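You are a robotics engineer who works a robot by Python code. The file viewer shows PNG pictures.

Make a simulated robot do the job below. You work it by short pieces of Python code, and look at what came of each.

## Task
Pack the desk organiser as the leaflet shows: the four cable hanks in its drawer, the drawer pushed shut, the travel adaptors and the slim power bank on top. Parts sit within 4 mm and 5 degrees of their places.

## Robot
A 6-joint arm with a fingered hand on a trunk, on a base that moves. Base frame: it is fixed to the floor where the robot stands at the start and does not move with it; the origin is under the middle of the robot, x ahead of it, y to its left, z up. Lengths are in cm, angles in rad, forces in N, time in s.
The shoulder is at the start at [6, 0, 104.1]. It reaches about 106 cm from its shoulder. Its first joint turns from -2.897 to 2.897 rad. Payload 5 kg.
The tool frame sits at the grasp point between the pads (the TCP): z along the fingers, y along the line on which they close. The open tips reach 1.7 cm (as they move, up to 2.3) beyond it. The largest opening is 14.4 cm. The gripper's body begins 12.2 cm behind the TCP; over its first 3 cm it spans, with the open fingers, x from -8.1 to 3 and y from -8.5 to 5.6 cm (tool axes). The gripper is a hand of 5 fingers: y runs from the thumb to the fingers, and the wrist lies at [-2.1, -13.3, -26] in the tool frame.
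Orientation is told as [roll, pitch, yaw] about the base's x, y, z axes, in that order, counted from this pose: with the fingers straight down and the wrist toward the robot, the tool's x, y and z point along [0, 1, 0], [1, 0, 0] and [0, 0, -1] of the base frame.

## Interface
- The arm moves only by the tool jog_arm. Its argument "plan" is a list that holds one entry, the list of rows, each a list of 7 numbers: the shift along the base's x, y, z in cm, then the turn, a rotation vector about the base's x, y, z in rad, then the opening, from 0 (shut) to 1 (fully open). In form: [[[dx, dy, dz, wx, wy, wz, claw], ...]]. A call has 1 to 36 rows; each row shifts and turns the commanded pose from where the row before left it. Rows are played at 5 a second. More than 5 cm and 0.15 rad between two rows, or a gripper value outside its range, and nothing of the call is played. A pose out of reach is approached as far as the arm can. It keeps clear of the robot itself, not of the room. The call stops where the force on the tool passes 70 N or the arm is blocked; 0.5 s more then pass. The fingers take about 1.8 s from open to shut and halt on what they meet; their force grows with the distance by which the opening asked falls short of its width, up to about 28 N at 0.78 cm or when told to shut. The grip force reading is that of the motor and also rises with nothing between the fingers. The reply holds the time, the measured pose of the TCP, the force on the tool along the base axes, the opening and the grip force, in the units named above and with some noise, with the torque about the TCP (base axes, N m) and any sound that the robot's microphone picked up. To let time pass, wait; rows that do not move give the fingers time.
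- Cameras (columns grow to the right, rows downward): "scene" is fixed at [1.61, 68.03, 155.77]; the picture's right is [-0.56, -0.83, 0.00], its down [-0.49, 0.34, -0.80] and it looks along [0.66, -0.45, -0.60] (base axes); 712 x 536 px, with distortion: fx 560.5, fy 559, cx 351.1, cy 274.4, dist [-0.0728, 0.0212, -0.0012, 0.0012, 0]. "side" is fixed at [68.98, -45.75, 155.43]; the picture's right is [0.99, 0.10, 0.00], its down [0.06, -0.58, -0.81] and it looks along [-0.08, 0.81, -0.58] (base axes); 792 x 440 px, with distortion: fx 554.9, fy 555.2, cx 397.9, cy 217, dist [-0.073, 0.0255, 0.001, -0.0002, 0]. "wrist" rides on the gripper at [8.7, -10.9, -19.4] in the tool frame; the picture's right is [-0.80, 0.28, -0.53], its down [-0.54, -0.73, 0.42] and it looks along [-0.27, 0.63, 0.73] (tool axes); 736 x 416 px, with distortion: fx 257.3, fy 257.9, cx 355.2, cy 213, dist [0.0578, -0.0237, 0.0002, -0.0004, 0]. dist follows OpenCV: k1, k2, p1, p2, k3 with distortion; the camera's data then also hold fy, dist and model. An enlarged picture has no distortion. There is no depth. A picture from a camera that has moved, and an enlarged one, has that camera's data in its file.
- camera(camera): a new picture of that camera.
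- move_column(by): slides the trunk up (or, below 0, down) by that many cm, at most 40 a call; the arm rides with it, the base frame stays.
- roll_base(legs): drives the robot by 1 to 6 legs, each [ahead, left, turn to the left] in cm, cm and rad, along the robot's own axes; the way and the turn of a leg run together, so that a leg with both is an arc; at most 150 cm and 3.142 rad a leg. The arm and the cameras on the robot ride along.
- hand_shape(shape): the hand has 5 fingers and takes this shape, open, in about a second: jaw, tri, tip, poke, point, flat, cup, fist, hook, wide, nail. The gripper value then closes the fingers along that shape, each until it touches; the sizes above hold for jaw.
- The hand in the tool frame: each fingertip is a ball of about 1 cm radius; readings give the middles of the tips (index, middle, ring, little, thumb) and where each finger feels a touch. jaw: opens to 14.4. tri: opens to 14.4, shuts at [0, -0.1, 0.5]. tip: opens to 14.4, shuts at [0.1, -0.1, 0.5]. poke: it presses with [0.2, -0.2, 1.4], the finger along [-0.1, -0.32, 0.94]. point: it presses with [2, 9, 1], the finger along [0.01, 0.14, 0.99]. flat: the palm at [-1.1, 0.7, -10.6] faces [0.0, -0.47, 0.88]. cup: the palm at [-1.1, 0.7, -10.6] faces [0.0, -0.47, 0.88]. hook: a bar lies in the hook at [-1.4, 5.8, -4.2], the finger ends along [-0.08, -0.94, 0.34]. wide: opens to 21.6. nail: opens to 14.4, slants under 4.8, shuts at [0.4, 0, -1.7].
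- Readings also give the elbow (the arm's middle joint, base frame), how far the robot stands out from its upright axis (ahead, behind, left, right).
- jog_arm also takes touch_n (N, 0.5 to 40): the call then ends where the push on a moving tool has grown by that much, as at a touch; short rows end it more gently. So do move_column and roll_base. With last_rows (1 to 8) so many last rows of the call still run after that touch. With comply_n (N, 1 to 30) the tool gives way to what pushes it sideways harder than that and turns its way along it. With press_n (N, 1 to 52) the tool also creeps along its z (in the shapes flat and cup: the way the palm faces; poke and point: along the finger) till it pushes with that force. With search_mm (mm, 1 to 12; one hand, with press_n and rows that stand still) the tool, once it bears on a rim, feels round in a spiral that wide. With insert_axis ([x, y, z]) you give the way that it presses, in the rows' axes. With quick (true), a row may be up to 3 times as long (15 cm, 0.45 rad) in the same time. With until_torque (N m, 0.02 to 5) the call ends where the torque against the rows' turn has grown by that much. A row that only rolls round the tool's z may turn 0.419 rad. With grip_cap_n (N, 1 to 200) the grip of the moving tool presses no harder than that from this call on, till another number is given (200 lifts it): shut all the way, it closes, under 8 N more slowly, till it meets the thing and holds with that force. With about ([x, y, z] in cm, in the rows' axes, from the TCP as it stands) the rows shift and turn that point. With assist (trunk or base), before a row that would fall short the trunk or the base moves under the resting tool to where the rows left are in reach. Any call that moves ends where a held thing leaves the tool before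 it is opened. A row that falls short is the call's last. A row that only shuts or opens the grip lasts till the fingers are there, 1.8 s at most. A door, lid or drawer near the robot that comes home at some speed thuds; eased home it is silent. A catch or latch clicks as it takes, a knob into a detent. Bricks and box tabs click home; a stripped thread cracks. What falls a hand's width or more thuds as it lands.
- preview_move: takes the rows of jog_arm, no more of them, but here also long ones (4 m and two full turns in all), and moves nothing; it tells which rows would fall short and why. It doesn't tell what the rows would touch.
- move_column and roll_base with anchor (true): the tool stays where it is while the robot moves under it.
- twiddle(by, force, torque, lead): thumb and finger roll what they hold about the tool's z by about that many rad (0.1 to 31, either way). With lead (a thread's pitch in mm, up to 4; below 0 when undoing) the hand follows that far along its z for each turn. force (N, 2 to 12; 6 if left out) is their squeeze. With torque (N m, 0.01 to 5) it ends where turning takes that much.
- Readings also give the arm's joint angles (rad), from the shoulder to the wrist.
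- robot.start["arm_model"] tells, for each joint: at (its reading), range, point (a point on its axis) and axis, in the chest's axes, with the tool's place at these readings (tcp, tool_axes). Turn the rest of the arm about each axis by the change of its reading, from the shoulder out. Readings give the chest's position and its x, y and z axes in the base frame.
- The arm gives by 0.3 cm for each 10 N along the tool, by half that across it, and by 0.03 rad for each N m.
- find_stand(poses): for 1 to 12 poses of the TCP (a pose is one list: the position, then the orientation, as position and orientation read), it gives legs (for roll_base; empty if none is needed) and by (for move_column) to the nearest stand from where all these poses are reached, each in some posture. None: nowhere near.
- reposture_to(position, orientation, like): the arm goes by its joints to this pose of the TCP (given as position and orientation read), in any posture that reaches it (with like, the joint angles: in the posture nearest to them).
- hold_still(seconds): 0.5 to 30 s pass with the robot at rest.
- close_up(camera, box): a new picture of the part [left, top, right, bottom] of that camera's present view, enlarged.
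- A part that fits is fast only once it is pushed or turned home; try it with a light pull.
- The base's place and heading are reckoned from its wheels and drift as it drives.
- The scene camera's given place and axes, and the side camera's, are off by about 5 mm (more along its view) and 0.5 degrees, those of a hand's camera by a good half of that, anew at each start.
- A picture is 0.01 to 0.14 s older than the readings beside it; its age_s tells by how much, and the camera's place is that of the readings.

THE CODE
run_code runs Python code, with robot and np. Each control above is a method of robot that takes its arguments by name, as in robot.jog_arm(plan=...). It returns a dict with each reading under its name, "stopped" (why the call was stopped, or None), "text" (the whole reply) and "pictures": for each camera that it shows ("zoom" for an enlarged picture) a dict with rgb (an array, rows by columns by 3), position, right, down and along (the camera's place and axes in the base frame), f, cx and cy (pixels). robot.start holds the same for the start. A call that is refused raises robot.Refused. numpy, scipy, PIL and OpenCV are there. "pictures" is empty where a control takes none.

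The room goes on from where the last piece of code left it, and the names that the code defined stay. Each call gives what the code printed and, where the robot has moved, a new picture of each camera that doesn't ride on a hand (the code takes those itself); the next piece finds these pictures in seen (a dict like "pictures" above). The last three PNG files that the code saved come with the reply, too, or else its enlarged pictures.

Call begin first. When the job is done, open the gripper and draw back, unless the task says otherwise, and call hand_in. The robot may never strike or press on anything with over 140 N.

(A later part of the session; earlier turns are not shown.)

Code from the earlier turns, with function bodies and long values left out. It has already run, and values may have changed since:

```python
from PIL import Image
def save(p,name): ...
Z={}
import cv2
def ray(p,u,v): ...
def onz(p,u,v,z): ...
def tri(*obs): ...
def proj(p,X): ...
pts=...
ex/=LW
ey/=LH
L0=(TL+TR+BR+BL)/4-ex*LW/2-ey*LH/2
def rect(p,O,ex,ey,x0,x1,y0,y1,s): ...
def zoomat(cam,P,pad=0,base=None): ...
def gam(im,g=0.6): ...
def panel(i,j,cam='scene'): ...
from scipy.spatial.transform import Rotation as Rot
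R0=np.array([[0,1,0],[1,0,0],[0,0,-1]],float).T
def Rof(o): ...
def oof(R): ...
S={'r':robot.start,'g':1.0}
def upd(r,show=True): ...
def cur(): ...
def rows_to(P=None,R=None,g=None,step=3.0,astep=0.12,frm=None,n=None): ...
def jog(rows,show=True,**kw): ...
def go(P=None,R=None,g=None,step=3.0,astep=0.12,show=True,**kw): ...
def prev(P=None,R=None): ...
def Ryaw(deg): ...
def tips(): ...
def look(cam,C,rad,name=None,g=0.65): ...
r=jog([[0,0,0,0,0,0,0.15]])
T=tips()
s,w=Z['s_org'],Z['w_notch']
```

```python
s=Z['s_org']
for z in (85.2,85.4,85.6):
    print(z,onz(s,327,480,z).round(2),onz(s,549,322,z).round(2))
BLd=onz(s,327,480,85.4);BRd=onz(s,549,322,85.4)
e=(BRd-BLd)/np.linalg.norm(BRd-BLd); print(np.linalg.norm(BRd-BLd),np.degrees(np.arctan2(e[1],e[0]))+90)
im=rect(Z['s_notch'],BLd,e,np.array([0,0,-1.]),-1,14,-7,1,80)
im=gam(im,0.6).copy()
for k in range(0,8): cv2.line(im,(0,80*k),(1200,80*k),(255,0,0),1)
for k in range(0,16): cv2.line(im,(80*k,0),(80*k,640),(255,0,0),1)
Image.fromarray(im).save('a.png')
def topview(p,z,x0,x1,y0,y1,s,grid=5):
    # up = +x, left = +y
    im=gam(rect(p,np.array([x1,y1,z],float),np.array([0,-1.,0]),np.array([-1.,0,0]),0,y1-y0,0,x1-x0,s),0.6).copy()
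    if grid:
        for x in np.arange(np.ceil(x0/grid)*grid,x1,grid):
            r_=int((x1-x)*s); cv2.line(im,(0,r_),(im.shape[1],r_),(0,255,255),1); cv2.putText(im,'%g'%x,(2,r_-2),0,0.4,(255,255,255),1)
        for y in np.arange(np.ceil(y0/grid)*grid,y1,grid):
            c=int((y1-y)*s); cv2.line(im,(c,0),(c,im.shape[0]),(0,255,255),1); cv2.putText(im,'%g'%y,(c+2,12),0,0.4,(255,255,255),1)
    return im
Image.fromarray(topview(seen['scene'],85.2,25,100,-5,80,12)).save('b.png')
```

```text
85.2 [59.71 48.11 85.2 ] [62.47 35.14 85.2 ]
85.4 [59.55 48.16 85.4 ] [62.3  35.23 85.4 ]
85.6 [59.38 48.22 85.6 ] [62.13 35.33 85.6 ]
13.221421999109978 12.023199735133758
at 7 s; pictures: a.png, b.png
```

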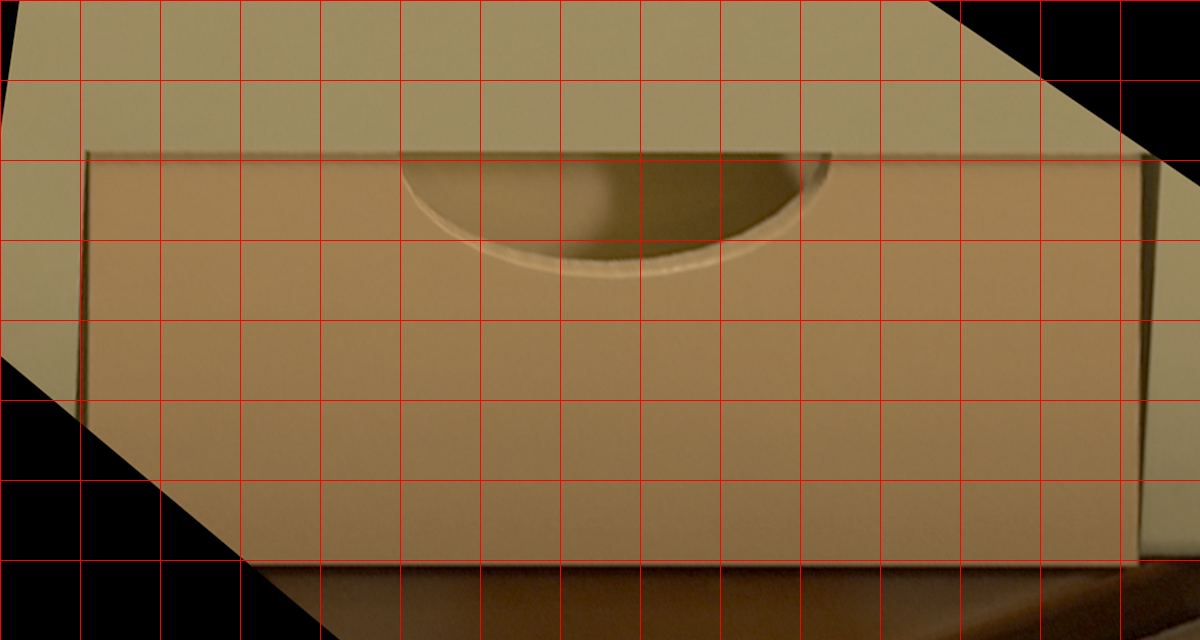

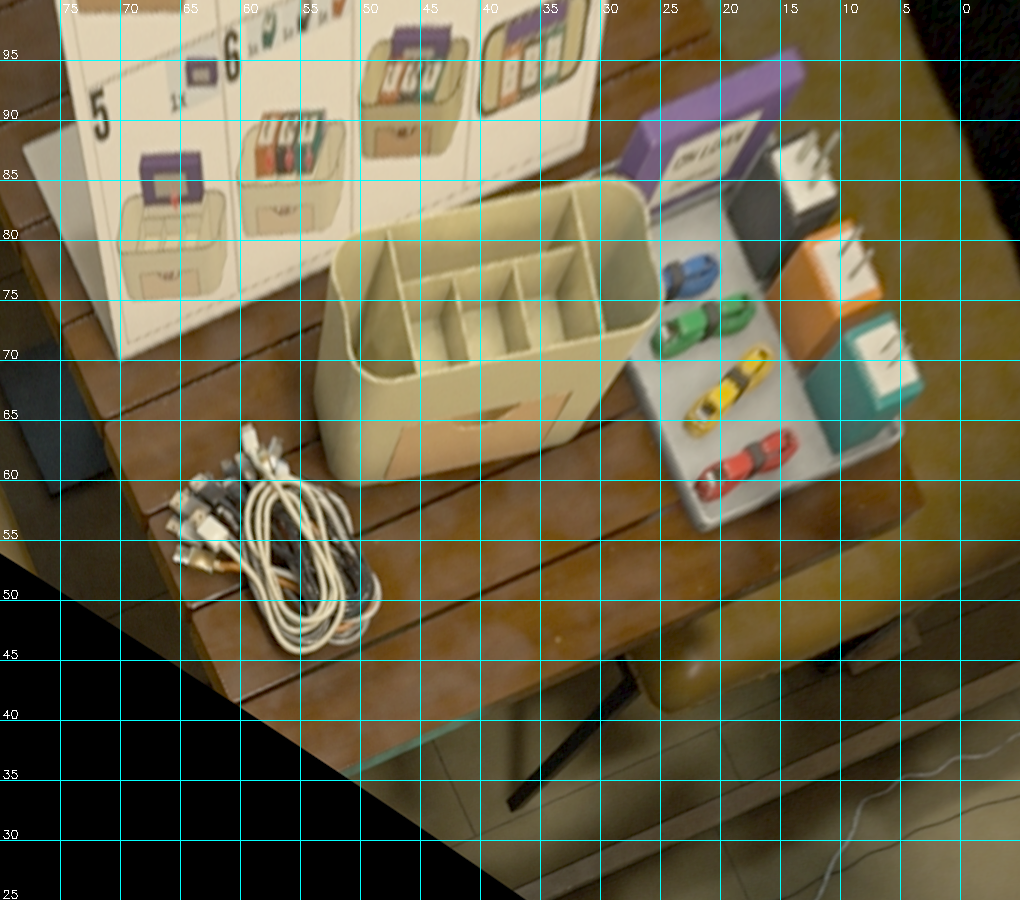

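```python
CAL=[]
def grab(tag):
    r=robot.hold_still(seconds=0.6); upd(r,False)
    b=robot.camera(camera='wrist'); w=b['pictures']['wrist']
    out={'tag':tag,'pose':cur(),'full':w,'z':[]}
    for box in ([0,0,245,138],[0,130,245,268],[200,0,445,138],[200,130,445,268],[0,260,245,398]):
        out['z'].append(robot.close_up(camera='wrist',box=box)['pictures']['zoom'])
    CAL.append(out); return out
ims=[]
for P,y in [([52,22,106],15),([58,35,106],-30),([55,32,106],-78),([62,15,106],-64)]:
    go(P,Ryaw(y)); o=grab(str(y)); ims.append(o['full']['rgb'])
Image.fromarray(np.vstack([np.hstack(ims[:2]),np.hstack(ims[2:])])).save('a.png')
```

```text
pos [51.79, 21.84, 106.25] ori [-0.1  0.2 14.7] F [0.8, -0.5, 0.0] T [0.0, -0.01, 0.02] w 2.22 gf 0.1 stop None
    ["joints allow a turn about the tool's z of: [2.443, -2.094]"]
pos [58.3, 35.33, 105.78] ori [ -0.1  -0.2 -29.6] F [-0.4, 0.8, 0.5] T [0.01, 0.03, 0.0] w 2.22 gf 0.2 stop None
    ["joints allow a turn about the tool's z of: [1.047, -2.967]"]
pos [55.01, 32.05, 106.13] ori [  0.2  -0.3 -78.2] F [0.1, 0.1, -0.3] T [0.0, 0.02, -0.01] w 2.22 gf 0.0 stop None
    ["joints allow a turn about the tool's z of: [0.349, -3.84]"]
pos [62.18, 15.02, 105.97] ori [ -0.2   0.3 -64. ] F [0.9, -0.6, -0.5] T [-0.01, -0.01, 0.04] w 2.22 gf 0.0 stop None
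    ["joints allow a turn about the tool's z of: [0.873, -3.316]"]
at 17 s; pictures: scene, side, a.png
```

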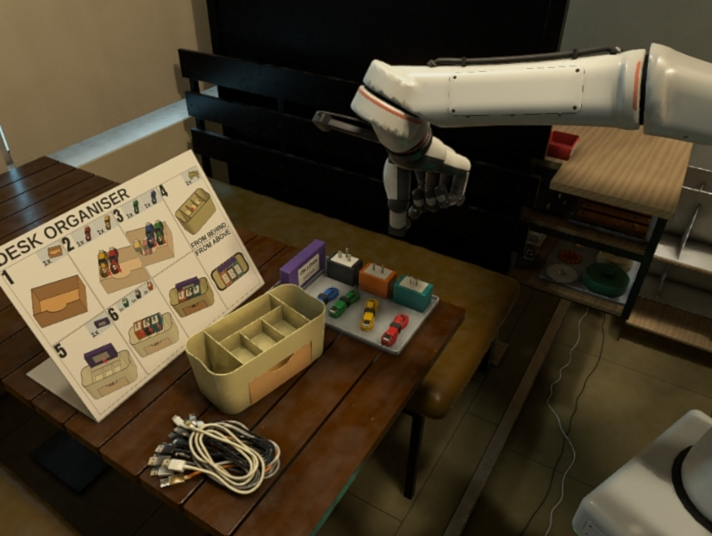

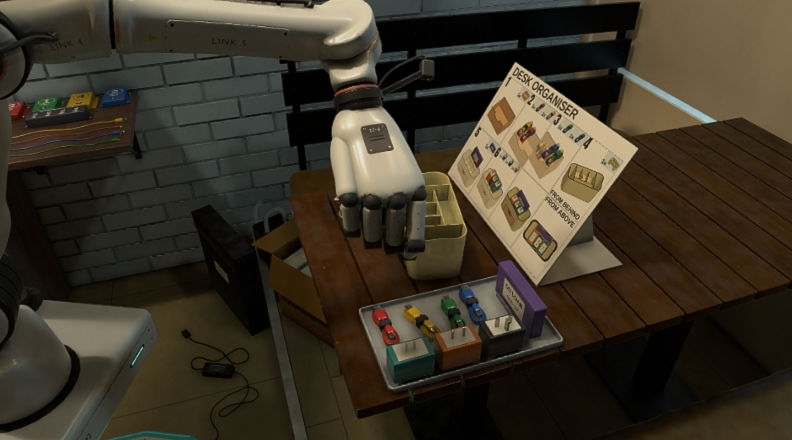

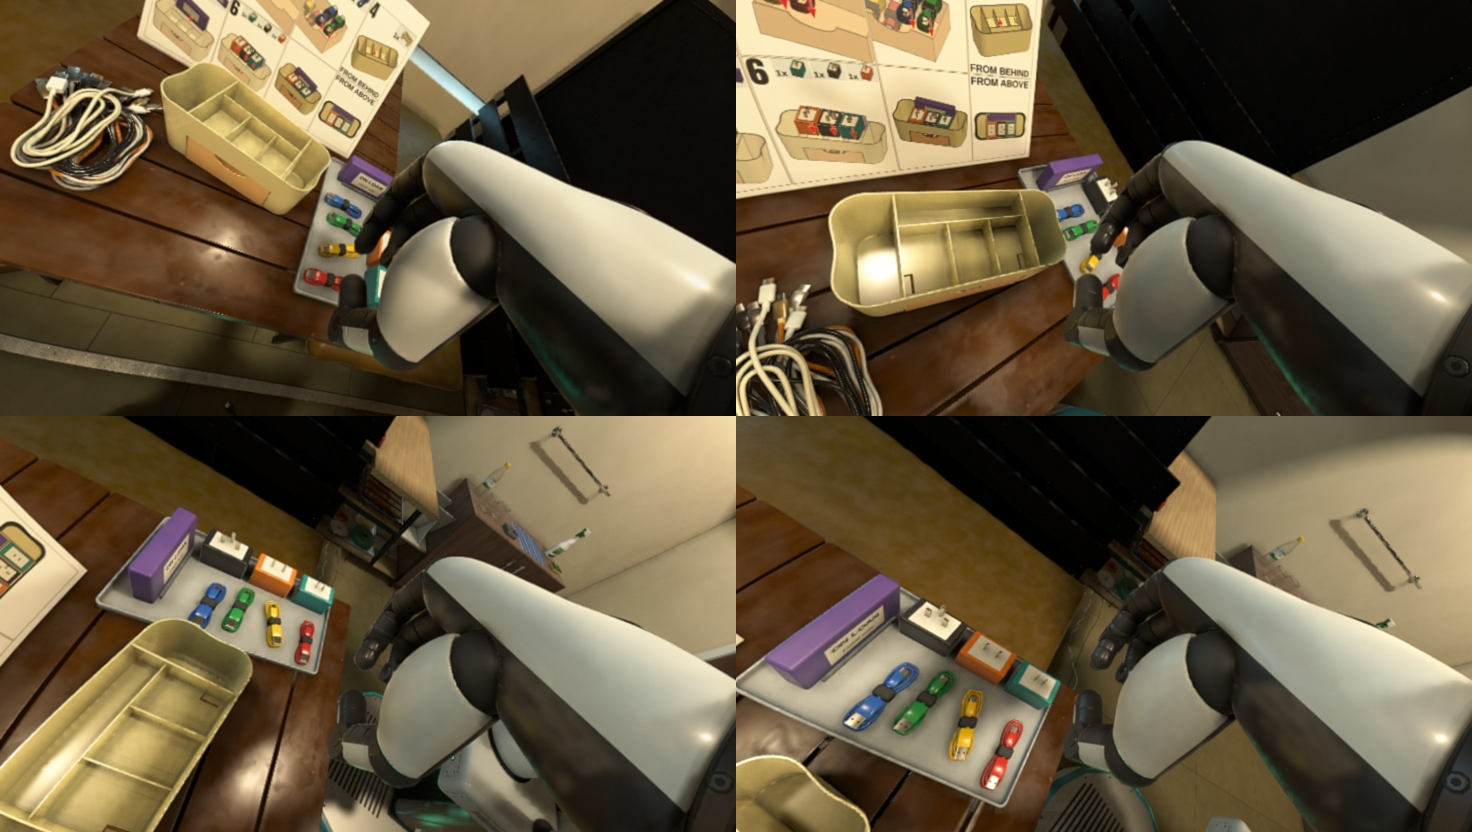

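```python
FIX={'scene':[Z['s_tray'],Z['s_org']],'side':[Z['d_tray'],Z['d_org']]}
for b in ([0,210,160,330],[110,150,270,270],[110,240,270,360],[20,310,180,430]):
    FIX['scene'].append(robot.close_up(camera='scene',box=b)['pictures']['zoom'])
for b in ([445,60,645,171],[445,130,645,241],[445,190,645,301]):
    FIX['side'].append(robot.close_up(camera='side',box=b)['pictures']['zoom'])
views=[('scene',FIX['scene']),('side',FIX['side'])]+[('wrist',c['z']) for c in CAL]
nL=np.cross(ex,ey)
cands=[]
for x in np.arange(3,41,3.0):
    for y in np.arange(4,29,3.0): cands.append((L0+x*ex+y*ey,ex,ey,1.3,'leaf'))
X_,Y_=np.array([1.,0,0]),np.array([0,1.,0])
for P in [(58.62,21.81,87.12),(63.84,22.56,87.21),(70.31,25.46,87.24)]: cands.append((np.array(P),X_,Y_,0.8,'usb'))
for P in [(66.6,49.46,94.37),(69.1,36.88,94.5),(67.45,45.35,93.85),(68.41,41,93.85),(69.72,50.47,94.91),(59.39,48.32,94.98),(72.62,37.19,94.95),(62.25,35.01,94.95)]: cands.append((np.array(P),X_,Y_,0.6,'org'))
e26=np.array([np.cos(np.radians(26)),np.sin(np.radians(26)),0]); f26=np.array([-e26[1],e26[0],0])
for C in [(65.08,10.68,90.05),(72.2,13.85,90.05),(79.3,17.0,90.05)]:
    for a in (-2.3,2.3):
        for b in (-1.5,1.5): cands.append((np.array(C)+a*e26+b*f26,e26,f26,0.7,'ad'))
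e114=np.array([np.cos(np.radians(114)),np.sin(np.radians(114)),0])
for t in (-2,0,2): cands.append((np.array([81.75,24.3,89.0])+t*e114,e114,np.array([0,0,1.]),1.3,'pb'))
def gray(im): return cv2.cvtColor(im,cv2.COLOR_RGB2GRAY).astype(np.float32)
def best(ims,P,m):
    bb=None
    for p in ims:
        if (P-p['position'])@p['along']<5: continue
        uv=proj(p,P)[0]; H,W=p['rgb'].shape[:2]
        mar=min(uv[0],W-uv[0],uv[1],H-uv[1])/(p['f']/np.linalg.norm(P-p['position']))
        if mar>m and (bb is None or mar>bb[0]): bb=(mar,p)
    return None if bb is None else bb[1]
OBS=[];PTS=[]
sc=25
for P,a,b,h,tag in cands:
    ref=best(FIX['scene'],P,h)
    if ref is None: continue
    T_=gray(rect(ref,P,a,b,-h,h,-h,h,sc))
    if T_.std()<5: continue
    gx,gy=np.gradient(cv2.GaussianBlur(T_,(0,0),1.5)); ev=np.linalg.eigvalsh([[(gx*gx).mean(),(gx*gy).mean()],[(gx*gy).mean(),(gy*gy).mean()]])
    if ev[0]<0.15*ev[1]: continue
    ob=[(0,ray(ref,*proj(ref,P)[0]),ref)]
    for vi,(cam,ims_) in enumerate(views):
        if vi==0: continue
        p=best(ims_,P,h+0.3)
        if p is None: continue
        m=1.2
        I=gray(rect(p,P,a,b,-h-m,h+m,-h-m,h+m,sc))
        c=cv2.matchTemplate(cv2.GaussianBlur(I,(0,0),1),cv2.GaussianBlur(T_,(0,0),1),cv2.TM_CCOEFF_NORMED)
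        _,mx,_,(i,j)=cv2.minMaxLoc(c)
        if mx<(0.85 if tag in('leaf','pb') else 0.72) or not(0<i<c.shape[1]-1 and 0<j<c.shape[0]-1): continue
        di=0.5*(c[j,i-1]-c[j,i+1])/(c[j,i-1]-2*c[j,i]+c[j,i+1]); dj=0.5*(c[j-1,i]-c[j+1,i])/(c[j-1,i]-2*c[j,i]+c[j+1,i])
        Q=P+a*((i+di)/sc-m)+b*((j+dj)/sc-m)
        ob.append((vi,ray(p,*proj(p,Q)[0]),p))
    if len(ob)>=3: PTS.append((P,tag)); OBS.append(ob)
from collections import Counter
print(Counter((o[0],t[1]) for ob,t in zip(OBS,PTS) for o in ob))
from scipy.optimize import least_squares
def camR(p): return np.stack([p['right'],p['down'],p['along']],1)
def corr(o,d,p,c):
    Rc=camR(p); return o+Rc@c[:3], Rc@Rot.from_rotvec(c[3:]).as_matrix()@Rc.T@d
def resid(x,ret=False):
    res=[];Xs=[]
    for ob in OBS:
        A=np.zeros((3,3));b=np.zeros(3);L=[]
        for vi,(o,d),p in ob:
            k=min(vi,2); o2,d2=corr(o,d,p,x[6*k:6*k+6]); d2=d2/np.linalg.norm(d2); M=np.eye(3)-np.outer(d2,d2);A+=M;b+=M@o2;L.append((o2,M))
        X=np.linalg.solve(A,b); Xs.append(X)
        for o2,M in L: res+=list(M@(X-o2)/0.04)
    if ret: return np.array(res).reshape(-1,3)*0.04,np.array(Xs)
    pri=x/np.array([.5,.5,.8,.009,.009,.009]*2+[.3,.3,.4,.005,.005,.005])
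    return np.concatenate([res,pri])
sol=least_squares(resid,np.zeros(18),loss='soft_l1',x_scale=[1,1,1,.01,.01,.01]*3)
print(sol.x.reshape(3,6).round(4)); r0,X0=resid(np.zeros(18),True); r1,X1=resid(sol.x,True)
print(np.median(np.linalg.norm(r0,axis=1)),np.median(np.linalg.norm(r1,axis=1)),np.percentile(np.linalg.norm(r1,axis=1),90))
for (P,t),X in zip(PTS,X1):
    if t!='leaf': print(t,P.round(2),(X-P).round(2))
```

```text
Counter({(0, 'leaf'): 56, (1, 'leaf'): 56, (2, 'leaf'): 50, (3, 'leaf'): 40, (0, 'ad'): 12, (4, 'ad'): 12, (1, 'ad'): 10, (5, 'ad'): 9, (0, 'org'): 7, (2, 'org'): 7, (3, 'org'): 6, (3, 'ad'): 6, (1, 'org'): 5, (4, 'org'): 4, (0, 'pb'): 3, (1, 'pb'): 3, (2, 'pb'): 3, (0, 'usb'): 1, (1, 'usb'): 1, (4, 'usb'): 1, (2, 'ad'): 1})
[[-1.290e-01  5.641e-01 -7.254e-01  4.600e-03  1.600e-03 -4.100e-03]
 [-1.863e-01 -5.457e-01 -2.229e-01 -4.900e-03  5.000e-04 -1.100e-03]
 [-3.131e-01 -6.040e-02 -3.180e-02  6.300e-03  7.300e-03  5.400e-03]]
0.2681657728605944 0.018572996328719043 0.2031172944635191
usb [63.84 22.56 87.21] [-0.32  0.15  0.13]
org [66.6  49.46 94.37] [-0.59  0.51  0.57]
org [69.1  36.88 94.5 ] [-0.15  0.36 -0.11]
org [67.45 45.35 93.85] [-0.58  0.2   0.32]
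org [68.41 41.   93.85] [-0.57  0.25  0.33]
org [69.72 50.47 94.91] [-0.84  0.19  0.4 ]
org [59.39 48.32 94.98] [-0.35 -0.17  0.  ]
org [72.62 37.19 94.95] [-0.18  0.08 -0.31]
ad [63.67  8.32 90.05] [-0.32  0.14  0.28]
ad [62.36 11.02 90.05] [-0.31  0.13  0.25]
ad [67.8  10.34 90.05] [-0.28  0.21  0.22]
ad [66.49 13.04 90.05] [-0.34  0.14  0.23]
ad [70.79 11.49 90.05] [-0.4  -0.08  0.02]
ad [69.48 14.19 90.05] [-0.33  0.17  0.22]
ad [74.92 13.51 90.05] [-0.39  0.17  0.29]
ad [73.61 16.21 90.05] [-0.61  0.18  0.26]
ad [77.89 14.64 90.05] [-0.35  0.22  0.33]
ad [76.58 17.34 90.05] [-0.41  0.55  0.5 ]
ad [82.02 16.66 90.05] [-0.46  0.21  0.41]
ad [80.71 19.36 90.05] [-0.58  0.2   0.32]
pb [82.56 22.47 89.  ] [-0.38  0.24  0.24]
pb [81.75 24.3  89.  ] [-0.4   0.25  0.24]
pb [80.94 26.13 89.  ] [-0.43  0.26  0.25]
at 17 s; pictures: 071_zoom.png, 072_zoom.png, 073_zoom.png
```

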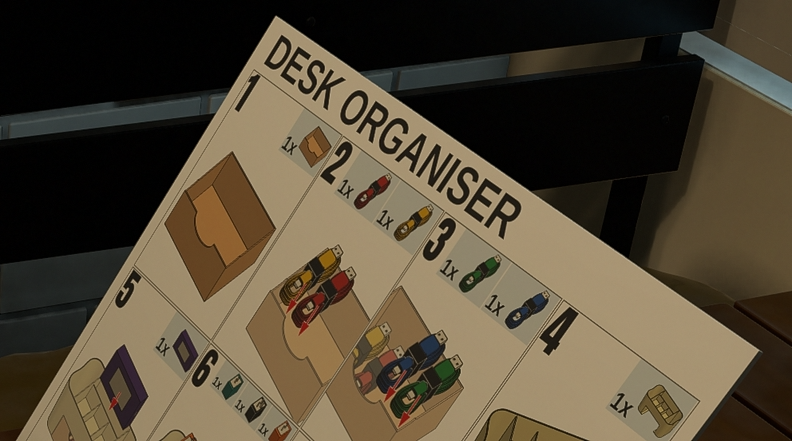

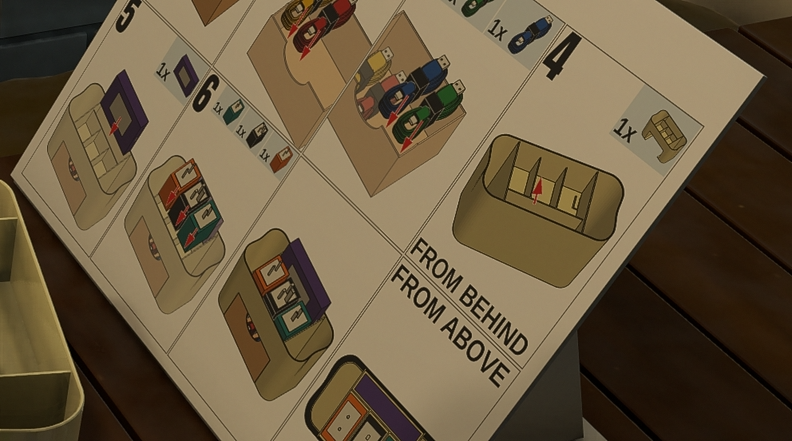

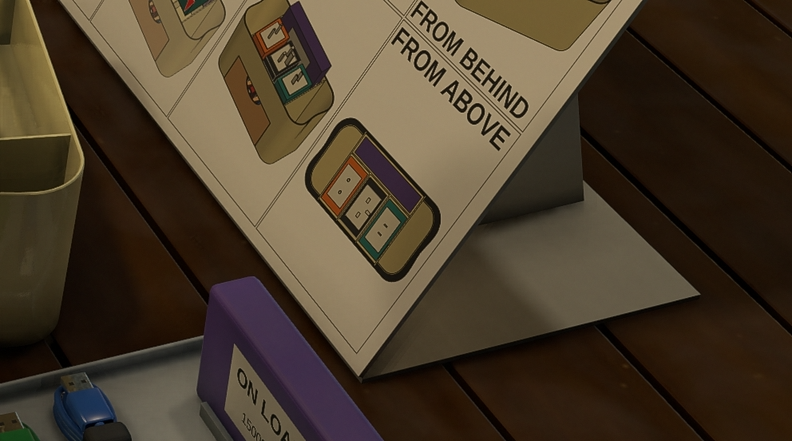

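```python
k=0;keep=[]
for ob in OBS:
    e_=np.linalg.norm(r1[k:k+len(ob)],axis=1); k+=len(ob); keep.append(e_.max()<0.12)
OBS=[o for o,k_ in zip(OBS,keep) if k_]; PTS=[o for o,k_ in zip(PTS,keep) if k_]
sol=least_squares(resid,sol.x,x_scale=[1,1,1,.01,.01,.01]*3); print(len(OBS),sol.x.reshape(3,6).round(4))
r1,X1=resid(sol.x,True); print(np.median(np.linalg.norm(r1,axis=1)))
CC={'scene':sol.x[:6],'side':sol.x[6:12],'wrist':sol.x[12:]}
def fix(p,cam):
    if p.get('fixed'): return p
    q=dict(p); c=CC[cam]; Rc=camR(p); q['position']=p['position']+Rc@c[:3]; R2=Rc@Rot.from_rotvec(c[3:]).as_matrix()
    q['right'],q['down'],q['along']=R2.T; q['fixed']=True; return q
_zoomat=zoomat
def look(cam,C,rad,name=None,g=0.65):
    C=np.array(C,float)
    base=fix(robot.camera(camera='wrist')['pictures']['wrist'] if cam=='wrist' else robot.start['pictures'][cam],cam)
    P=[C+rad*s_*np.array(base[k]) for k in ('right','down') for s_ in (1,-1)]
    z=fix(_zoomat(cam,P,base=base),cam)
    if name: Image.fromarray(gam(z['rgb'],g)).save(name)
    return z
def settle(t=0.5,show=False): return upd(robot.hold_still(seconds=t),show)
def circ(z,P,r_,im=None,col=(255,0,0)):
    im=gam(z['rgb'],0.55).copy() if im is None else im
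    uv=proj(z,P)[0]; dep=(np.array(P)-z['position'])@z['along']
    dvec=np.array(P)-z['position']; dvec/=np.linalg.norm(dvec); a=np.cross(dvec,[0.3,0.2,1]); a/=np.linalg.norm(a); b=np.cross(dvec,a)
    pts=proj(z,[np.array(P)+r_*(np.cos(t)*a+np.sin(t)*b) for t in np.linspace(0,6.283,40)])
    cv2.polylines(im,[pts.round().astype(np.int32)],True,col,1); return im
s,d=fix(Z['s_org'],'scene'),fix(Z['d_org'],'side')
for k,(a,b) in pts.items(): print(k,tri((s,*a),(d,*b)))
w=fix(Z['w_notch'],'wrist')
for k,(a,b) in {'open TL':((317,400),(69,90)),'open TR':((549,242),(628,346)),'drawer BL':((327,480),(101,234)),'notch L':((388,355),(255,178)),'notch R':((481,289),(476,284)),'d1 front':((374,279),(294,67)),'d2 front':((455,229),(489,164)),'d2 back':((365,163),(585,33)),'divR front':((544,169),(660,249))}.items():
    print(k,tri((s,*a),(w,*b)))
go([50,22,104],Ryaw(-10)); settle()
T=tips(); ims=[]
for cam in ('scene','side','wrist'):
    z=look(cam,(T[0]+T[4])/2,4); im=circ(z,T[0],1.0); im=circ(z,T[4],1.1,im); Image.fromarray(im).save(cam+'.png')
```

```text
65 [[-9.5000e-03  1.0329e+00 -9.0610e-01  9.4000e-03  3.0000e-04 -6.0000e-03]
 [-4.3650e-01 -8.7570e-01 -3.8950e-01 -8.4000e-03  2.1000e-03 -5.8000e-03]
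 [-4.4480e-01 -1.8860e-01 -2.0170e-01  5.2000e-03  1.1200e-02  4.0000e-04]]
0.009567358451549438
divL back (array([69.52, 50.77, 94.69]), [0.03, 0.03])
divL front (array([59.12, 48.56, 94.72]), [0.02, 0.02])
divR back (array([72.46, 37.4 , 94.87]), [0.03, 0.03])
divR front (array([62.02, 35.17, 94.83]), [0.03, 0.03])
long L (array([66.38, 49.73, 94.14]), [0.02, 0.02])
long R (array([68.92, 37.07, 94.48]), [0.19, 0.19])
d1 back (array([67.25, 45.59, 93.64]), [0.04, 0.04])
d2 back (array([68.22, 41.21, 93.71]), [0.08, 0.08])
open TL (array([58.95, 48.36, 90.57]), [0.05, 0.05])
open TR (array([61.81, 35.27, 90.67]), [0.05, 0.05])
drawer BL (array([59.27, 48.32, 85.1 ]), [0.0, 0.0])
notch L (array([59.98, 44.54, 90.22]), [0.08, 0.08])
notch R (array([61.09, 39.22, 90.31]), [0.03, 0.03])
d1 front (array([61.05, 44.3 , 93.74]), [0.02, 0.02])
d2 front (array([61.99, 39.87, 93.7 ]), [0.05, 0.05])
d2 back (array([68.13, 41.19, 93.72]), [0.02, 0.02])
divR front (array([61.97, 35.21, 94.89]), [0.02, 0.02])
pos [49.85, 22.18, 104.09] ori [-0.2  0.1 -9.8] F [-1.2, 0.1, -1.3] T [-0.01, 0.0, 0.0] w 2.22 gf 0.1 stop None
    ["joints allow a turn about the tool's z of: [3.316, -2.618]"]
at 20 s; pictures: scene, side, scene.png, side.png, wrist.png
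```

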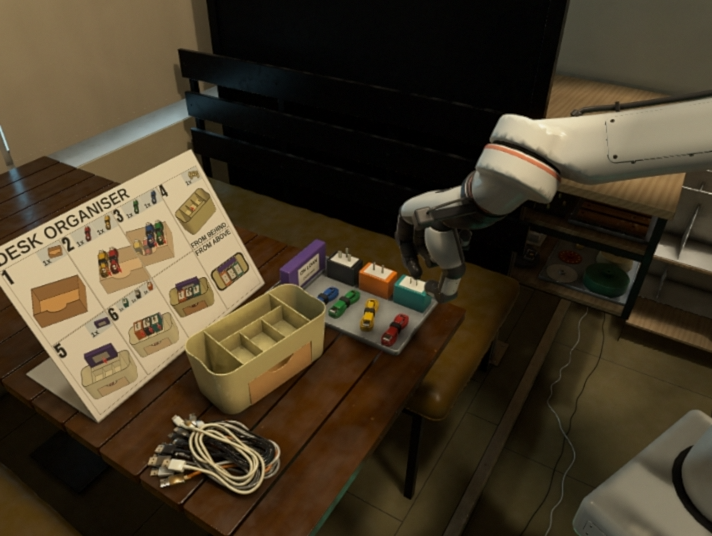

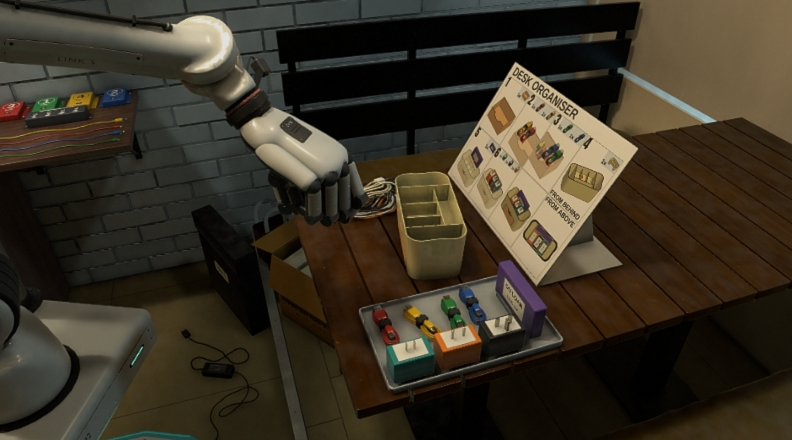

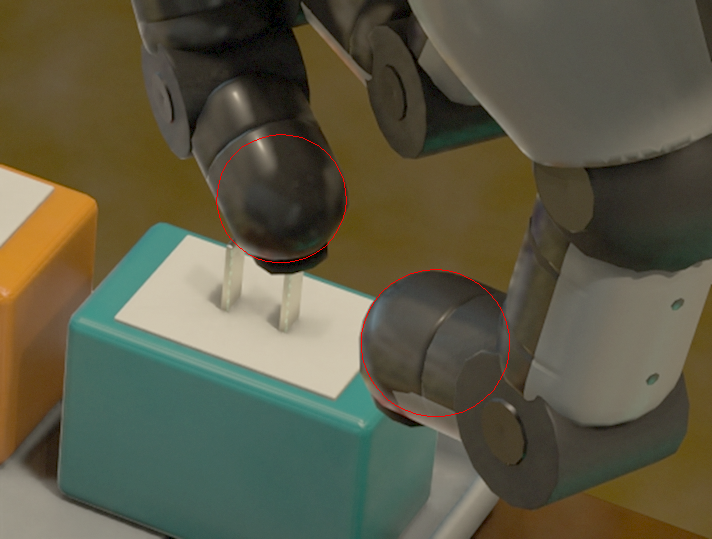

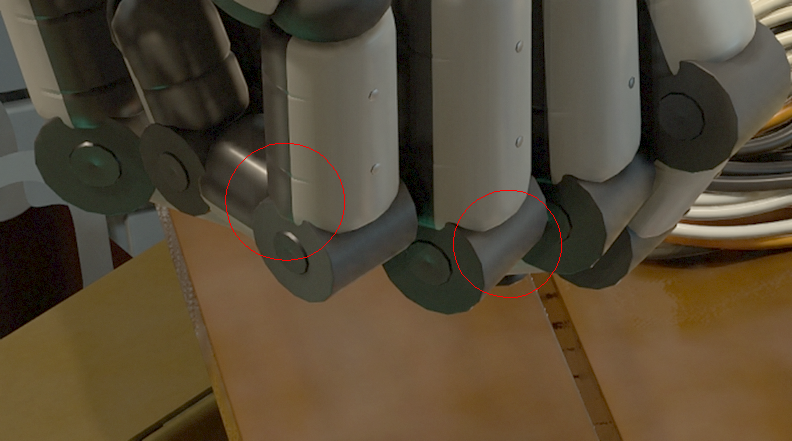

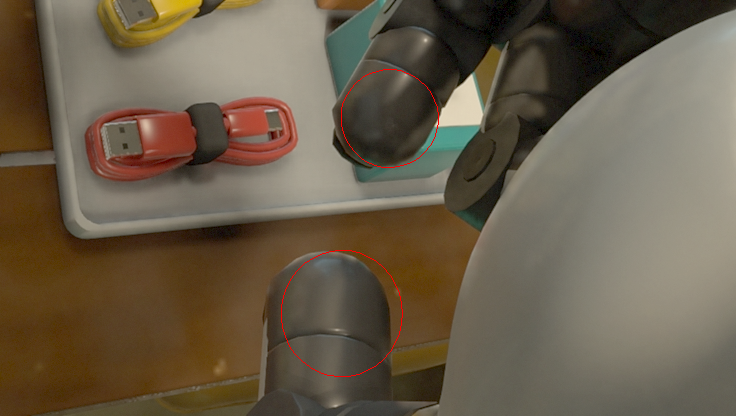

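```python
zs=look('scene',(T[0]+T[4])/2,4); zw=look('wrist',(T[0]+T[4])/2,4)
def unfix(q,cam):
    c=CC[cam]; Rc=camR(q)@Rot.from_rotvec(c[3:]).as_matrix().T; p=dict(q); p['position']=q['position']-Rc@c[:3]; p['right'],p['down'],p['along']=Rc.T; p['fixed']=False; return p
zs0,zw0=unfix(zs,'scene'),unfix(zw,'wrist')
KN=[(0,zs0,ray(zs0,*proj(zs,T[0])[0]),T[0]),(0,zs0,ray(zs0,*proj(zs,T[4])[0]),T[4]),
    (2,zw0,ray(zw0,*(proj(zw,T[0])[0]+[-7,-1])),T[0]),(2,zw0,ray(zw0,*(proj(zw,T[4])[0]+[-14,1])),T[4])]
def tri2(x,obs):
    A=np.zeros((3,3));b=np.zeros(3)
    for k,p,uv in obs:
        o,d_=corr(*ray(p,*uv),p,x[6*k:6*k+6]); d_/=np.linalg.norm(d_); M=np.eye(3)-np.outer(d_,d_);A+=M;b+=M@o
    return np.linalg.solve(A,b)
def resid2(x):
    res=list(resid(x))
    for k,p,(o,d_),X in KN:
        o2,d2=corr(o,d_,p,x[6*k:6*k+6]); d2/=np.linalg.norm(d2); res+=list((np.eye(3)-np.outer(d2,d2))@(X-o2)/0.04)
    zz=np.array([tri2(x,[(0,Z['s_org'],pts[k][0]),(1,Z['d_org'],pts[k][1])])[2] for k in ('divL back','divL front','divR back','divR front')])
    res+=list((zz-zz.mean())/0.03)
    return np.array(res)
sol=least_squares(resid2,sol.x,x_scale=[1,1,1,.01,.01,.01]*3); print(sol.x.reshape(3,6).round(4),resid2(sol.x)[-16:].round(1))
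r1,X1=resid(sol.x,True); print(np.median(np.linalg.norm(r1,axis=1)))
CC={'scene':sol.x[:6],'side':sol.x[6:12],'wrist':sol.x[12:]}
s,d=fix(Z['s_org'],'scene'),fix(Z['d_org'],'side')
for k,(a,b) in pts.items(): print(k,tri((s,*a),(d,*b)))
w=fix(Z['w_notch'],'wrist')
for k,(a,b) in {'open TL':((317,400),(69,90)),'open TR':((549,242),(628,346)),'drawer BL':((327,480),(101,234)),'notch L':((388,355),(255,178)),'notch R':((481,289),(476,284))}.items():
    print(k,tri((s,*a),(w,*b)))
S['g']=1.0
r=upd(robot.hand_shape(shape='poke')); print(r['fingertips'])
def Rfinger(fdir_t,head,tilt,roll):
    # finger axis heading/tilt(down); roll 0: nail down, 90: nail to the left
    f=np.array(fdir_t,float); f/=np.linalg.norm(f); n=np.array([0,1.,0]); n-=f*(n@f); n/=np.linalg.norm(n)
    h,t,ro=np.radians([head,tilt,roll]); F=np.array([np.cos(h)*np.cos(t),np.sin(h)*np.cos(t),-np.sin(t)]); Lf=np.array([-np.sin(h),np.cos(h),0]); Dn=np.cross(Lf,F)
    N=np.cos(ro)*Dn+np.sin(ro)*Lf
    return np.stack([F,N,np.cross(F,N)],1)@np.stack([f,n,np.cross(f,n)],1).T
FP=[-0.1,-0.32,0.94]
for ro in (75,45,0):
    R=Rfinger(FP,12,10,ro); P=np.array([59.5,41.6,89.8])
    print(ro,np.degrees(oof(R)).round(0),'cam',(P+R@[8.7,-10.9,-19.4]).round(1),'wrist',(P+R@[-2.1,-13.3,-26]).round(1)); prev(P,R)
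look('scene',tips()[0]+[0,0,4],9,'a.png',0.5); look('side',tips()[0]+[0,0,4],9,'b.png',0.5)
```

```text
[[-1.1180e-01  1.0151e+00 -9.5580e-01  9.7000e-03  1.6000e-03 -3.8000e-03]
 [-3.4920e-01 -7.1380e-01 -5.6510e-01 -5.9000e-03  1.0000e-03 -4.1000e-03]
 [-1.8770e-01 -1.6230e-01 -2.4180e-01  5.8000e-03  7.5000e-03  1.4000e-03]] [-0.1  0.5 -0.6 -0.1  0.3 -0.4 -0.1  0.4 -0.3  1.3 -1.4  1.3 -2.2 -1.2
  2.3  1.1]
0.012671533039282343
divL back (array([69.5 , 50.77, 94.83]), [0.03, 0.03])
divL front (array([59.09, 48.59, 94.86]), [0.02, 0.02])
divR back (array([72.44, 37.38, 94.97]), [0.03, 0.03])
divR front (array([61.99, 35.18, 94.93]), [0.03, 0.03])
long L (array([66.36, 49.74, 94.27]), [0.02, 0.02])
long R (array([68.9 , 37.07, 94.58]), [0.19, 0.19])
d1 back (array([67.22, 45.59, 93.76]), [0.04, 0.04])
d2 back (array([68.2 , 41.2 , 93.82]), [0.08, 0.08])
open TL (array([58.97, 48.38, 90.67]), [0.06, 0.06])
open TR (array([61.86, 35.25, 90.71]), [0.06, 0.06])
drawer BL (array([59.27, 48.34, 85.21]), [0.0, 0.0])
notch L (array([60.01, 44.55, 90.3 ]), [0.09, 0.09])
notch R (array([61.13, 39.22, 90.36]), [0.02, 0.02])
pos [49.71, 21.99, 104.1] ori [ -0.1   0.3 -10. ] F [0.0, -0.3, 0.0] T [0.03, -0.01, 0.01] w 0.02 gf 0.0 stop None
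[[0.28, 0.41, 0.52], [-1.28, -0.46, -5.86], [-3.5, -0.95, -7.03], [-5.51, -1.24, -7.97], [1.5, -0.19, -5.36]]
75 [-69.  11. 123.] cam [47.8 20.8 90.5] wrist [ 45.8  19.4 103.2]
would fall short: row 5, 6, 7, 8, 9 (row 5: joint 4 at its end (1 is at the shoulder); short by 0.3 cm and 0.035 rad; another posture of the arm reaches the last pose; with assist the robot looks for a place from which the rows are in reach)
fingertips at the last pose, as now bent (base frame): [[59.8, 42.0, 89.2], [55.3, 38.9, 93.1], [55.1, 38.7, 95.6], [54.9, 38.7, 97.8], [55.1, 38.5, 90.4]]
45 [-55.  37. 135.] cam [49.1 22.5 99.6] wrist [ 45.7  27.1 111.1]
would fall short: row 7, 8, 9, 10 (row 7: joint 4 at its end (1 is at the shoulder); short by 0.4 cm and 0.052 rad; another posture of the arm reaches the last pose; with assist the robot looks for a place from which the rows are in reach)
fingertips at the last pose, as now bent (base frame): [[59.8, 41.7, 89.1], [55.1, 40.3, 93.7], [54.6, 41.3, 95.9], [54.2, 42.4, 97.8], [55.2, 38.6, 91.5]]
0 [   6.   61. -168.] cam [ 48.7  32.5 109.1] wrist [ 42.8  43.  113.8]
would fall short: row 8, 9, 10 (row 8: joint 6 at its end (1 is at the shoulder); short by 2.7 cm and 0.297 rad; another posture of the arm reaches the last pose; with assist the robot looks for a place from which the rows are in reach)
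fingertips at the last pose, as now bent (base frame): [[60.0, 41.3, 89.2], [54.5, 42.5, 93.0], [53.5, 44.6, 93.9], [52.7, 46.6, 94.4], [55.2, 39.8, 92.6]]
at 21 s; pictures: scene, side, a.png, b.png
```

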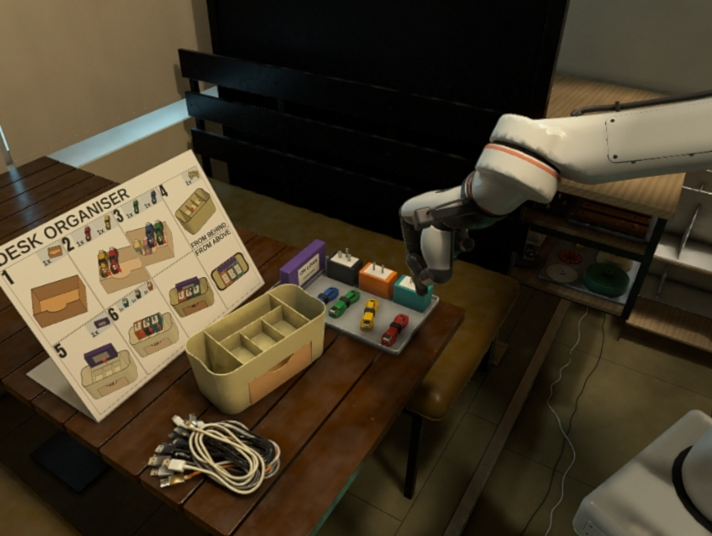

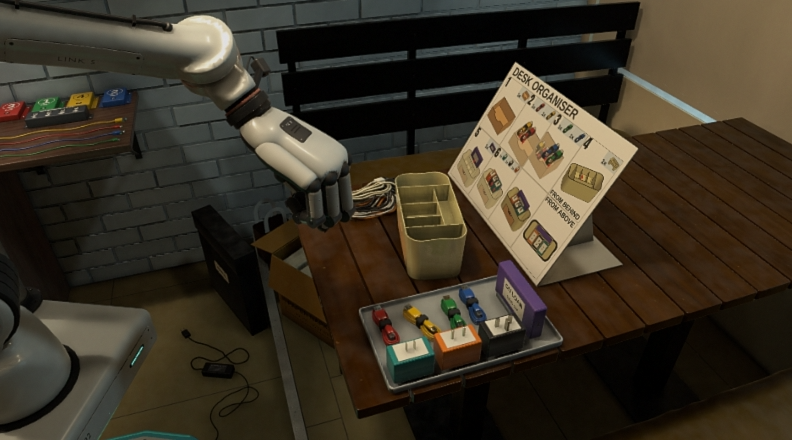

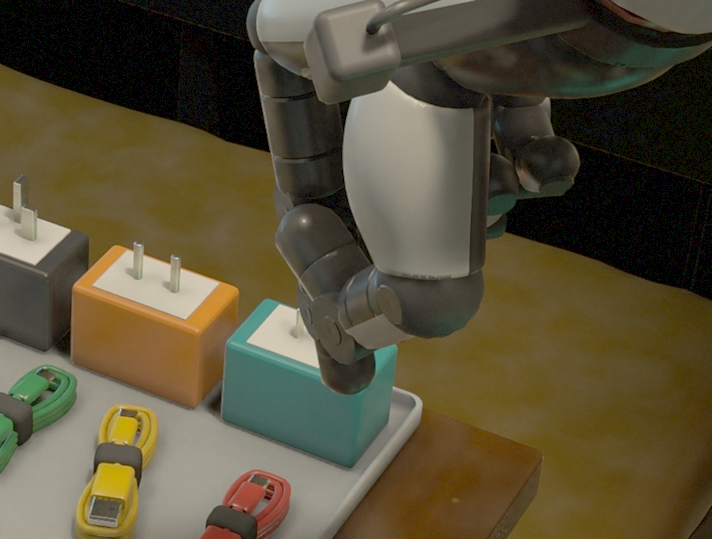

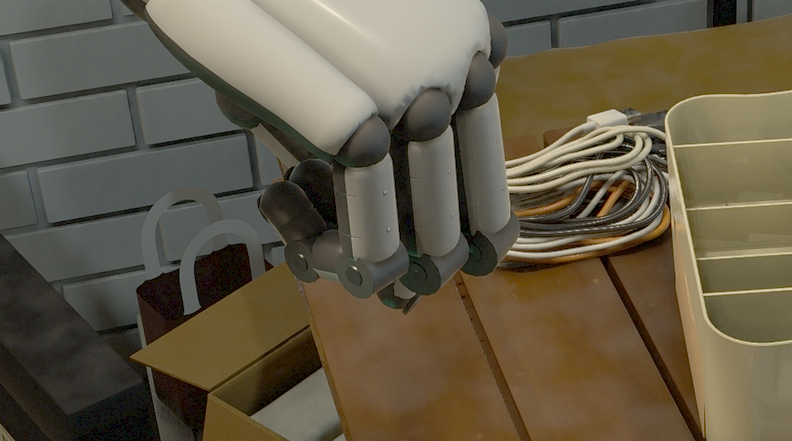

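```python
AM=robot.start['arm_model']; q0=np.array(AM['at']); PT=np.array(AM['point']); AX=np.array(AM['axis']); RG=np.array(AM['range'])
TA=np.array(AM['tool_axes']).T
def fk(q,chest=None):
    ch=np.array(S['r']['chest position']) if chest is None else np.array(chest)
    R=np.eye(3);t=np.zeros(3);pts_=[]
    for i in range(7):
        pts_.append(R@PT[i]+t+ch)
        if np.linalg.norm(AX[i])<.5: continue
        Ri=Rot.from_rotvec(AX[i]/np.linalg.norm(AX[i])*(q[i]-q0[i])).as_matrix()
        t=R@(PT[i]-Ri@PT[i])+t; R=R@Ri
    return R@np.array(AM['tcp'])+t+ch,R@TA,np.array(pts_)
p_,R_,_=fk(S['r']['joint angles']); print(p_,S['r']['position'],np.degrees(oof(R_)),S['r']['joint angles'])
IDX=[0,1,3,4,5,6]
def ik(P,R,seed,chest=None,lim=True):
    def f(x):
        q=np.zeros(7);q[IDX]=x;p,Rr,_=fk(q,chest); return np.concatenate([p-P,30*Rot.from_matrix(Rr@R.T).as_rotvec()])
    s_=least_squares(f,np.clip(np.array(seed)[IDX],RG[IDX,0]+1e-3,RG[IDX,1]-1e-3),bounds=(RG[IDX,0],RG[IDX,1]),max_nfev=60)
    q=np.zeros(7);q[IDX]=s_.x; return q,np.linalg.norm(s_.fun)
def allik(P,R,chest=None,n=16):
    out=[];rng=np.random.default_rng(0)
    for k in range(n):
        q,e_=ik(P,R,rng.uniform(RG[:,0],RG[:,1]+1e-9),chest)
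        if e_<0.05 and not any(np.abs(q-o).max()<0.05 for o in out): out.append(q)
    return out
for ro in (75,45,0):
  for x in (59.5,50):
    R=Rfinger(FP,12,10,ro); P=np.array([x,41.6-(59.5-x)*0.21,89.8])
    for q in allik(P,R): print(ro,x,q.round(2),fk(q)[2][[3,5,6]].round(0).tolist())
```

```text
[ 49.75943897  22.13824485 104.31639288] [49.71, 21.99, 104.1] [-1.09126307e-03  2.24897711e-01 -9.98568883e+00] [-0.632, -0.182, 0.0, 2.075, -0.873, 1.014, 0.843]
75 59.5 [-0.45  0.42  0.    2.13  1.81  0.93  1.96] [[22.0, 8.0, 135.0], [46.0, 19.0, 103.0], [48.0, 25.0, 101.0]]
75 59.5 [-0.45  0.42  0.    2.13 -0.84 -0.93 -0.69] [[22.0, 8.0, 135.0], [46.0, 19.0, 103.0], [48.0, 25.0, 101.0]]
75 50 [-0.52  0.24  0.    2.41  1.96  0.97  1.8 ] [[17.0, 6.0, 138.0], [36.0, 17.0, 103.0], [39.0, 23.0, 101.0]]
75 50 [-0.52  0.24  0.    2.41 -0.66 -0.97 -0.83] [[17.0, 6.0, 138.0], [36.0, 17.0, 103.0], [39.0, 23.0, 101.0]]
45 59.5 [-0.6   0.33  0.    1.99  1.1   0.4   2.75] [[19.0, 9.0, 136.0], [46.0, 27.0, 111.0], [48.0, 31.0, 106.0]]
45 59.5 [-0.6   0.33  0.    1.99 -1.83 -0.4  -0.18] [[19.0, 9.0, 136.0], [46.0, 27.0, 111.0], [48.0, 31.0, 106.0]]
45 50 [-0.69  0.13  0.    2.27  1.38  0.31  2.59] [[13.0, 6.0, 139.0], [36.0, 25.0, 111.0], [38.0, 29.0, 106.0]]
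45 50 [-0.69  0.13  0.    2.27 -1.61 -0.31 -0.4 ] [[13.0, 6.0, 139.0], [36.0, 25.0, 111.0], [38.0, 29.0, 106.0]]
0 59.5 [-0.86  0.49  0.    1.67 -0.71  0.87 -2.32] [[19.0, 15.0, 133.0], [43.0, 43.0, 114.0], [46.0, 43.0, 107.0]]
0 50 [-0.98  0.32  0.    1.93 -0.77  0.84 -2.12] [[14.0, 12.0, 137.0], [33.0, 41.0, 114.0], [36.0, 41.0, 107.0]]
0 50 [-0.98  0.32  0.    1.93  2.81 -0.84  1.46] [[14.0, 12.0, 137.0], [33.0, 41.0, 114.0], [36.0, 41.0, 107.0]]
at 21 s; pictures: none, as the robot has not moved
```

```python
def jrows(qt,qs=None,n=None,g=None):
    qs=np.array(S['r']['joint angles']) if qs is None else qs
    g=S['g'] if g is None else g
    for n in range(2,80):
        Ps=[fk(qs+(qt-qs)*k/n)[:2] for k in range(n+1)]
        rows=[[*map(float,b[0]-a[0]),*map(float,Rot.from_matrix(b[1]@a[1].T).as_rotvec()),g] for a,b in zip(Ps[:-1],Ps[1:])]
        A=np.array(rows)
        if np.linalg.norm(A[:,:3],axis=1).max()<3.5 and np.linalg.norm(A[:,3:6],axis=1).max()<0.12: break
    return rows,Ps
KP=np.array([[x,y,z] for x in (-8.2,3.4) for y in (-8.5,6) for z in (-12,1.4)]+[[8.7,-10.9,-19.4],[-2.1,-13.3,-26]])
def showpath(Ps,k=3):
    for p,R in Ps[::k]+[Ps[-1]]:
        W=p+KP@R.T; print(p.round(0),'minz',W[:,2].min().round(0),'maxx',W[:,0].max().round(0),'cam',W[-2].round(0))
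U=np.array([np.cos(np.radians(12.3)),np.sin(np.radians(12.3)),0]); V=np.array([-U[1],U[0],0]); ZZ=np.array([0,0,1.])
O=np.array([60.70,41.88,0])   # middle of the drawer front
print((np.array([59.27,48.34,0])-O)@U,(np.array([58.97,48.38,0])-O)@U,(np.array([61.86,35.25,0])-O)@U,(np.array([60.01,44.55,0])-O)@V,(np.array([61.13,39.22,0])-O)@V)
def W_(u,v,z): return O+u*U+v*V+z*ZZ
def L_(P): P=np.array(P); return np.stack([(P-O)@U,(P-O)@V,P[...,2]],-1).round(2)
Rp=Rfinger(FP,12.3,10,72)
qt,e_=ik(W_(-8,0,102),Rp,[-0.45,0.42,0,2.13,1.81,0.93,1.96]); print(qt.round(2),e_)
rows,Ps=jrows(qt); print(len(rows)); showpath(Ps)
print(robot.preview_move(plan=[rows[:36]])['text'])
```

```text
-0.020998876106077834 -0.3055913329856621 -0.2790185946581928 2.7557026502718833 -2.690544294096045
[-0.5   0.    0.    2.26  1.56  0.74  2.41] 3.0189838396151715e-14
33
[ 50.  22. 104.] minz 103.0 maxx 56.0 cam [ 41.  33. 124.]
[ 47.  26. 102.] minz 98.0 maxx 55.0 cam [ 42.  33. 124.]
[ 45.  30. 101.] minz 95.0 maxx 54.0 cam [ 44.  32. 124.]
[ 44.  33. 100.] minz 93.0 maxx 52.0 cam [ 47.  31. 124.]
[ 43.  36. 100.] minz 93.0 maxx 50.0 cam [ 48.  29. 123.]
[ 43.  38. 101.] minz 94.0 maxx 50.0 cam [ 50.  26. 120.]
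[ 44.  40. 102.] minz 95.0 maxx 50.0 cam [ 50.  24. 118.]
[ 46.  41. 102.] minz 95.0 maxx 52.0 cam [ 50.  21. 115.]
[ 47.  42. 103.] minz 96.0 maxx 55.0 cam [ 49.  20. 111.]
[ 49.  42. 103.] minz 96.0 maxx 57.0 cam [ 47.  19. 108.]
[ 51.  41. 103.] minz 97.0 maxx 58.0 cam [ 44.  19. 106.]
[ 53.  40. 102.] minz 97.0 maxx 60.0 cam [ 41.  19. 104.]
[ 53.  40. 102.] minz 97.0 maxx 60.0 cam [ 41.  19. 104.]
every row is in reach
fingertips at the last pose, as now bent (base frame): [[53.1, 40.5, 101.2], [48.6, 37.4, 105.2], [48.4, 37.4, 107.7], [48.2, 37.5, 109.9], [48.4, 36.9, 102.5]]
at 21 s; pictures: scene, side
```

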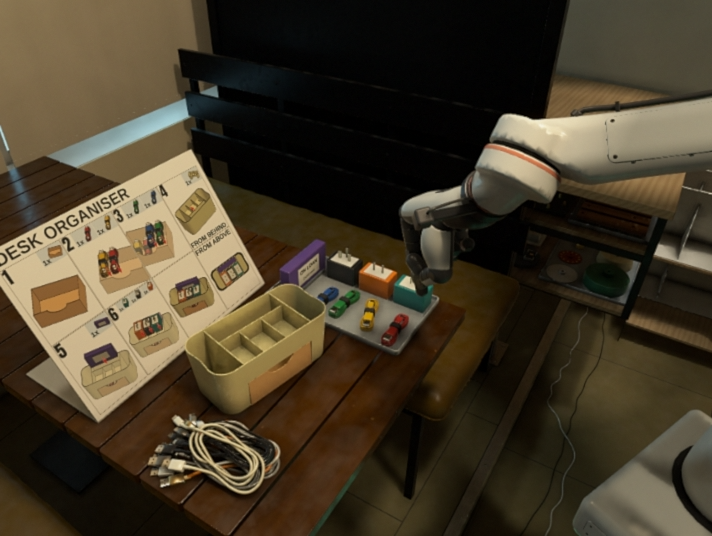

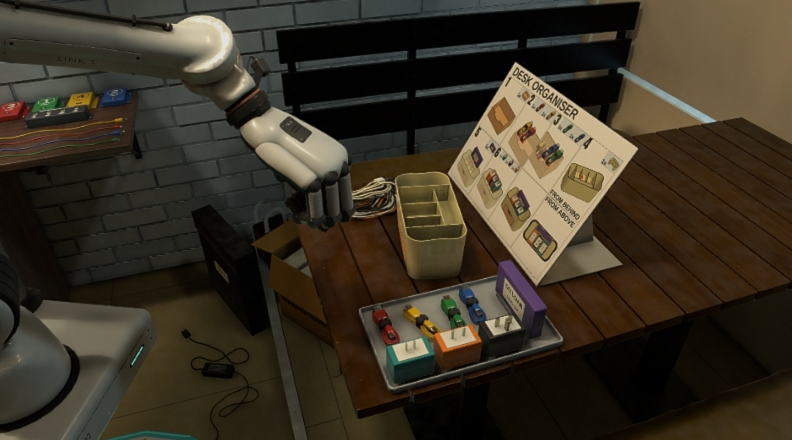

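```python
jog(rows); settle(); print(S['r']['joint angles'])
def gotip(Pt,R=None,i=0,**kw):
    R=cur()[1] if R is None else R
    r=go(np.array(Pt)-R@np.array(S['r']['fingertips'][i]),R,**kw); settle(); print('tip',L_(tips()[i]),S['r']['fingertips'][i]); return r
gotip(W_(-4,0,92),Rp,step=2,touch_n=4)
look('scene',W_(-3,0,91),7,'a.png',0.55); look('side',W_(-3,0,91),7,'b.png',0.55)
z=look('wrist',W_(-1.5,0,90),5,'c.png',0.6)
```

```text
pos [52.85, 40.0, 101.97] ori [-67.7  13.5 124.4] F [-0.6, 0.4, 1.1] T [0.01, 0.04, -0.01] w 0.02 gf 0.2 stop None
    ["joints allow a turn about the tool's z of: [1.745, -0.698]"]
[-0.503, -0.003, 0.0, 2.258, 1.546, 0.735, 2.428]
pos [56.88, 41.14, 92.28] ori [-68.3  13.6 124.4] F [0.5, -0.1, -0.7] T [0.0, -0.01, 0.02] w 0.02 gf 0.1 stop None
    ["joints allow a turn about the tool's z of: [1.92, -0.698]"]
tip [-3.6  0.1 91.8] [0.38, 0.01, 0.46]
at 34 s; pictures: scene, side, a.png, b.png, c.png
```

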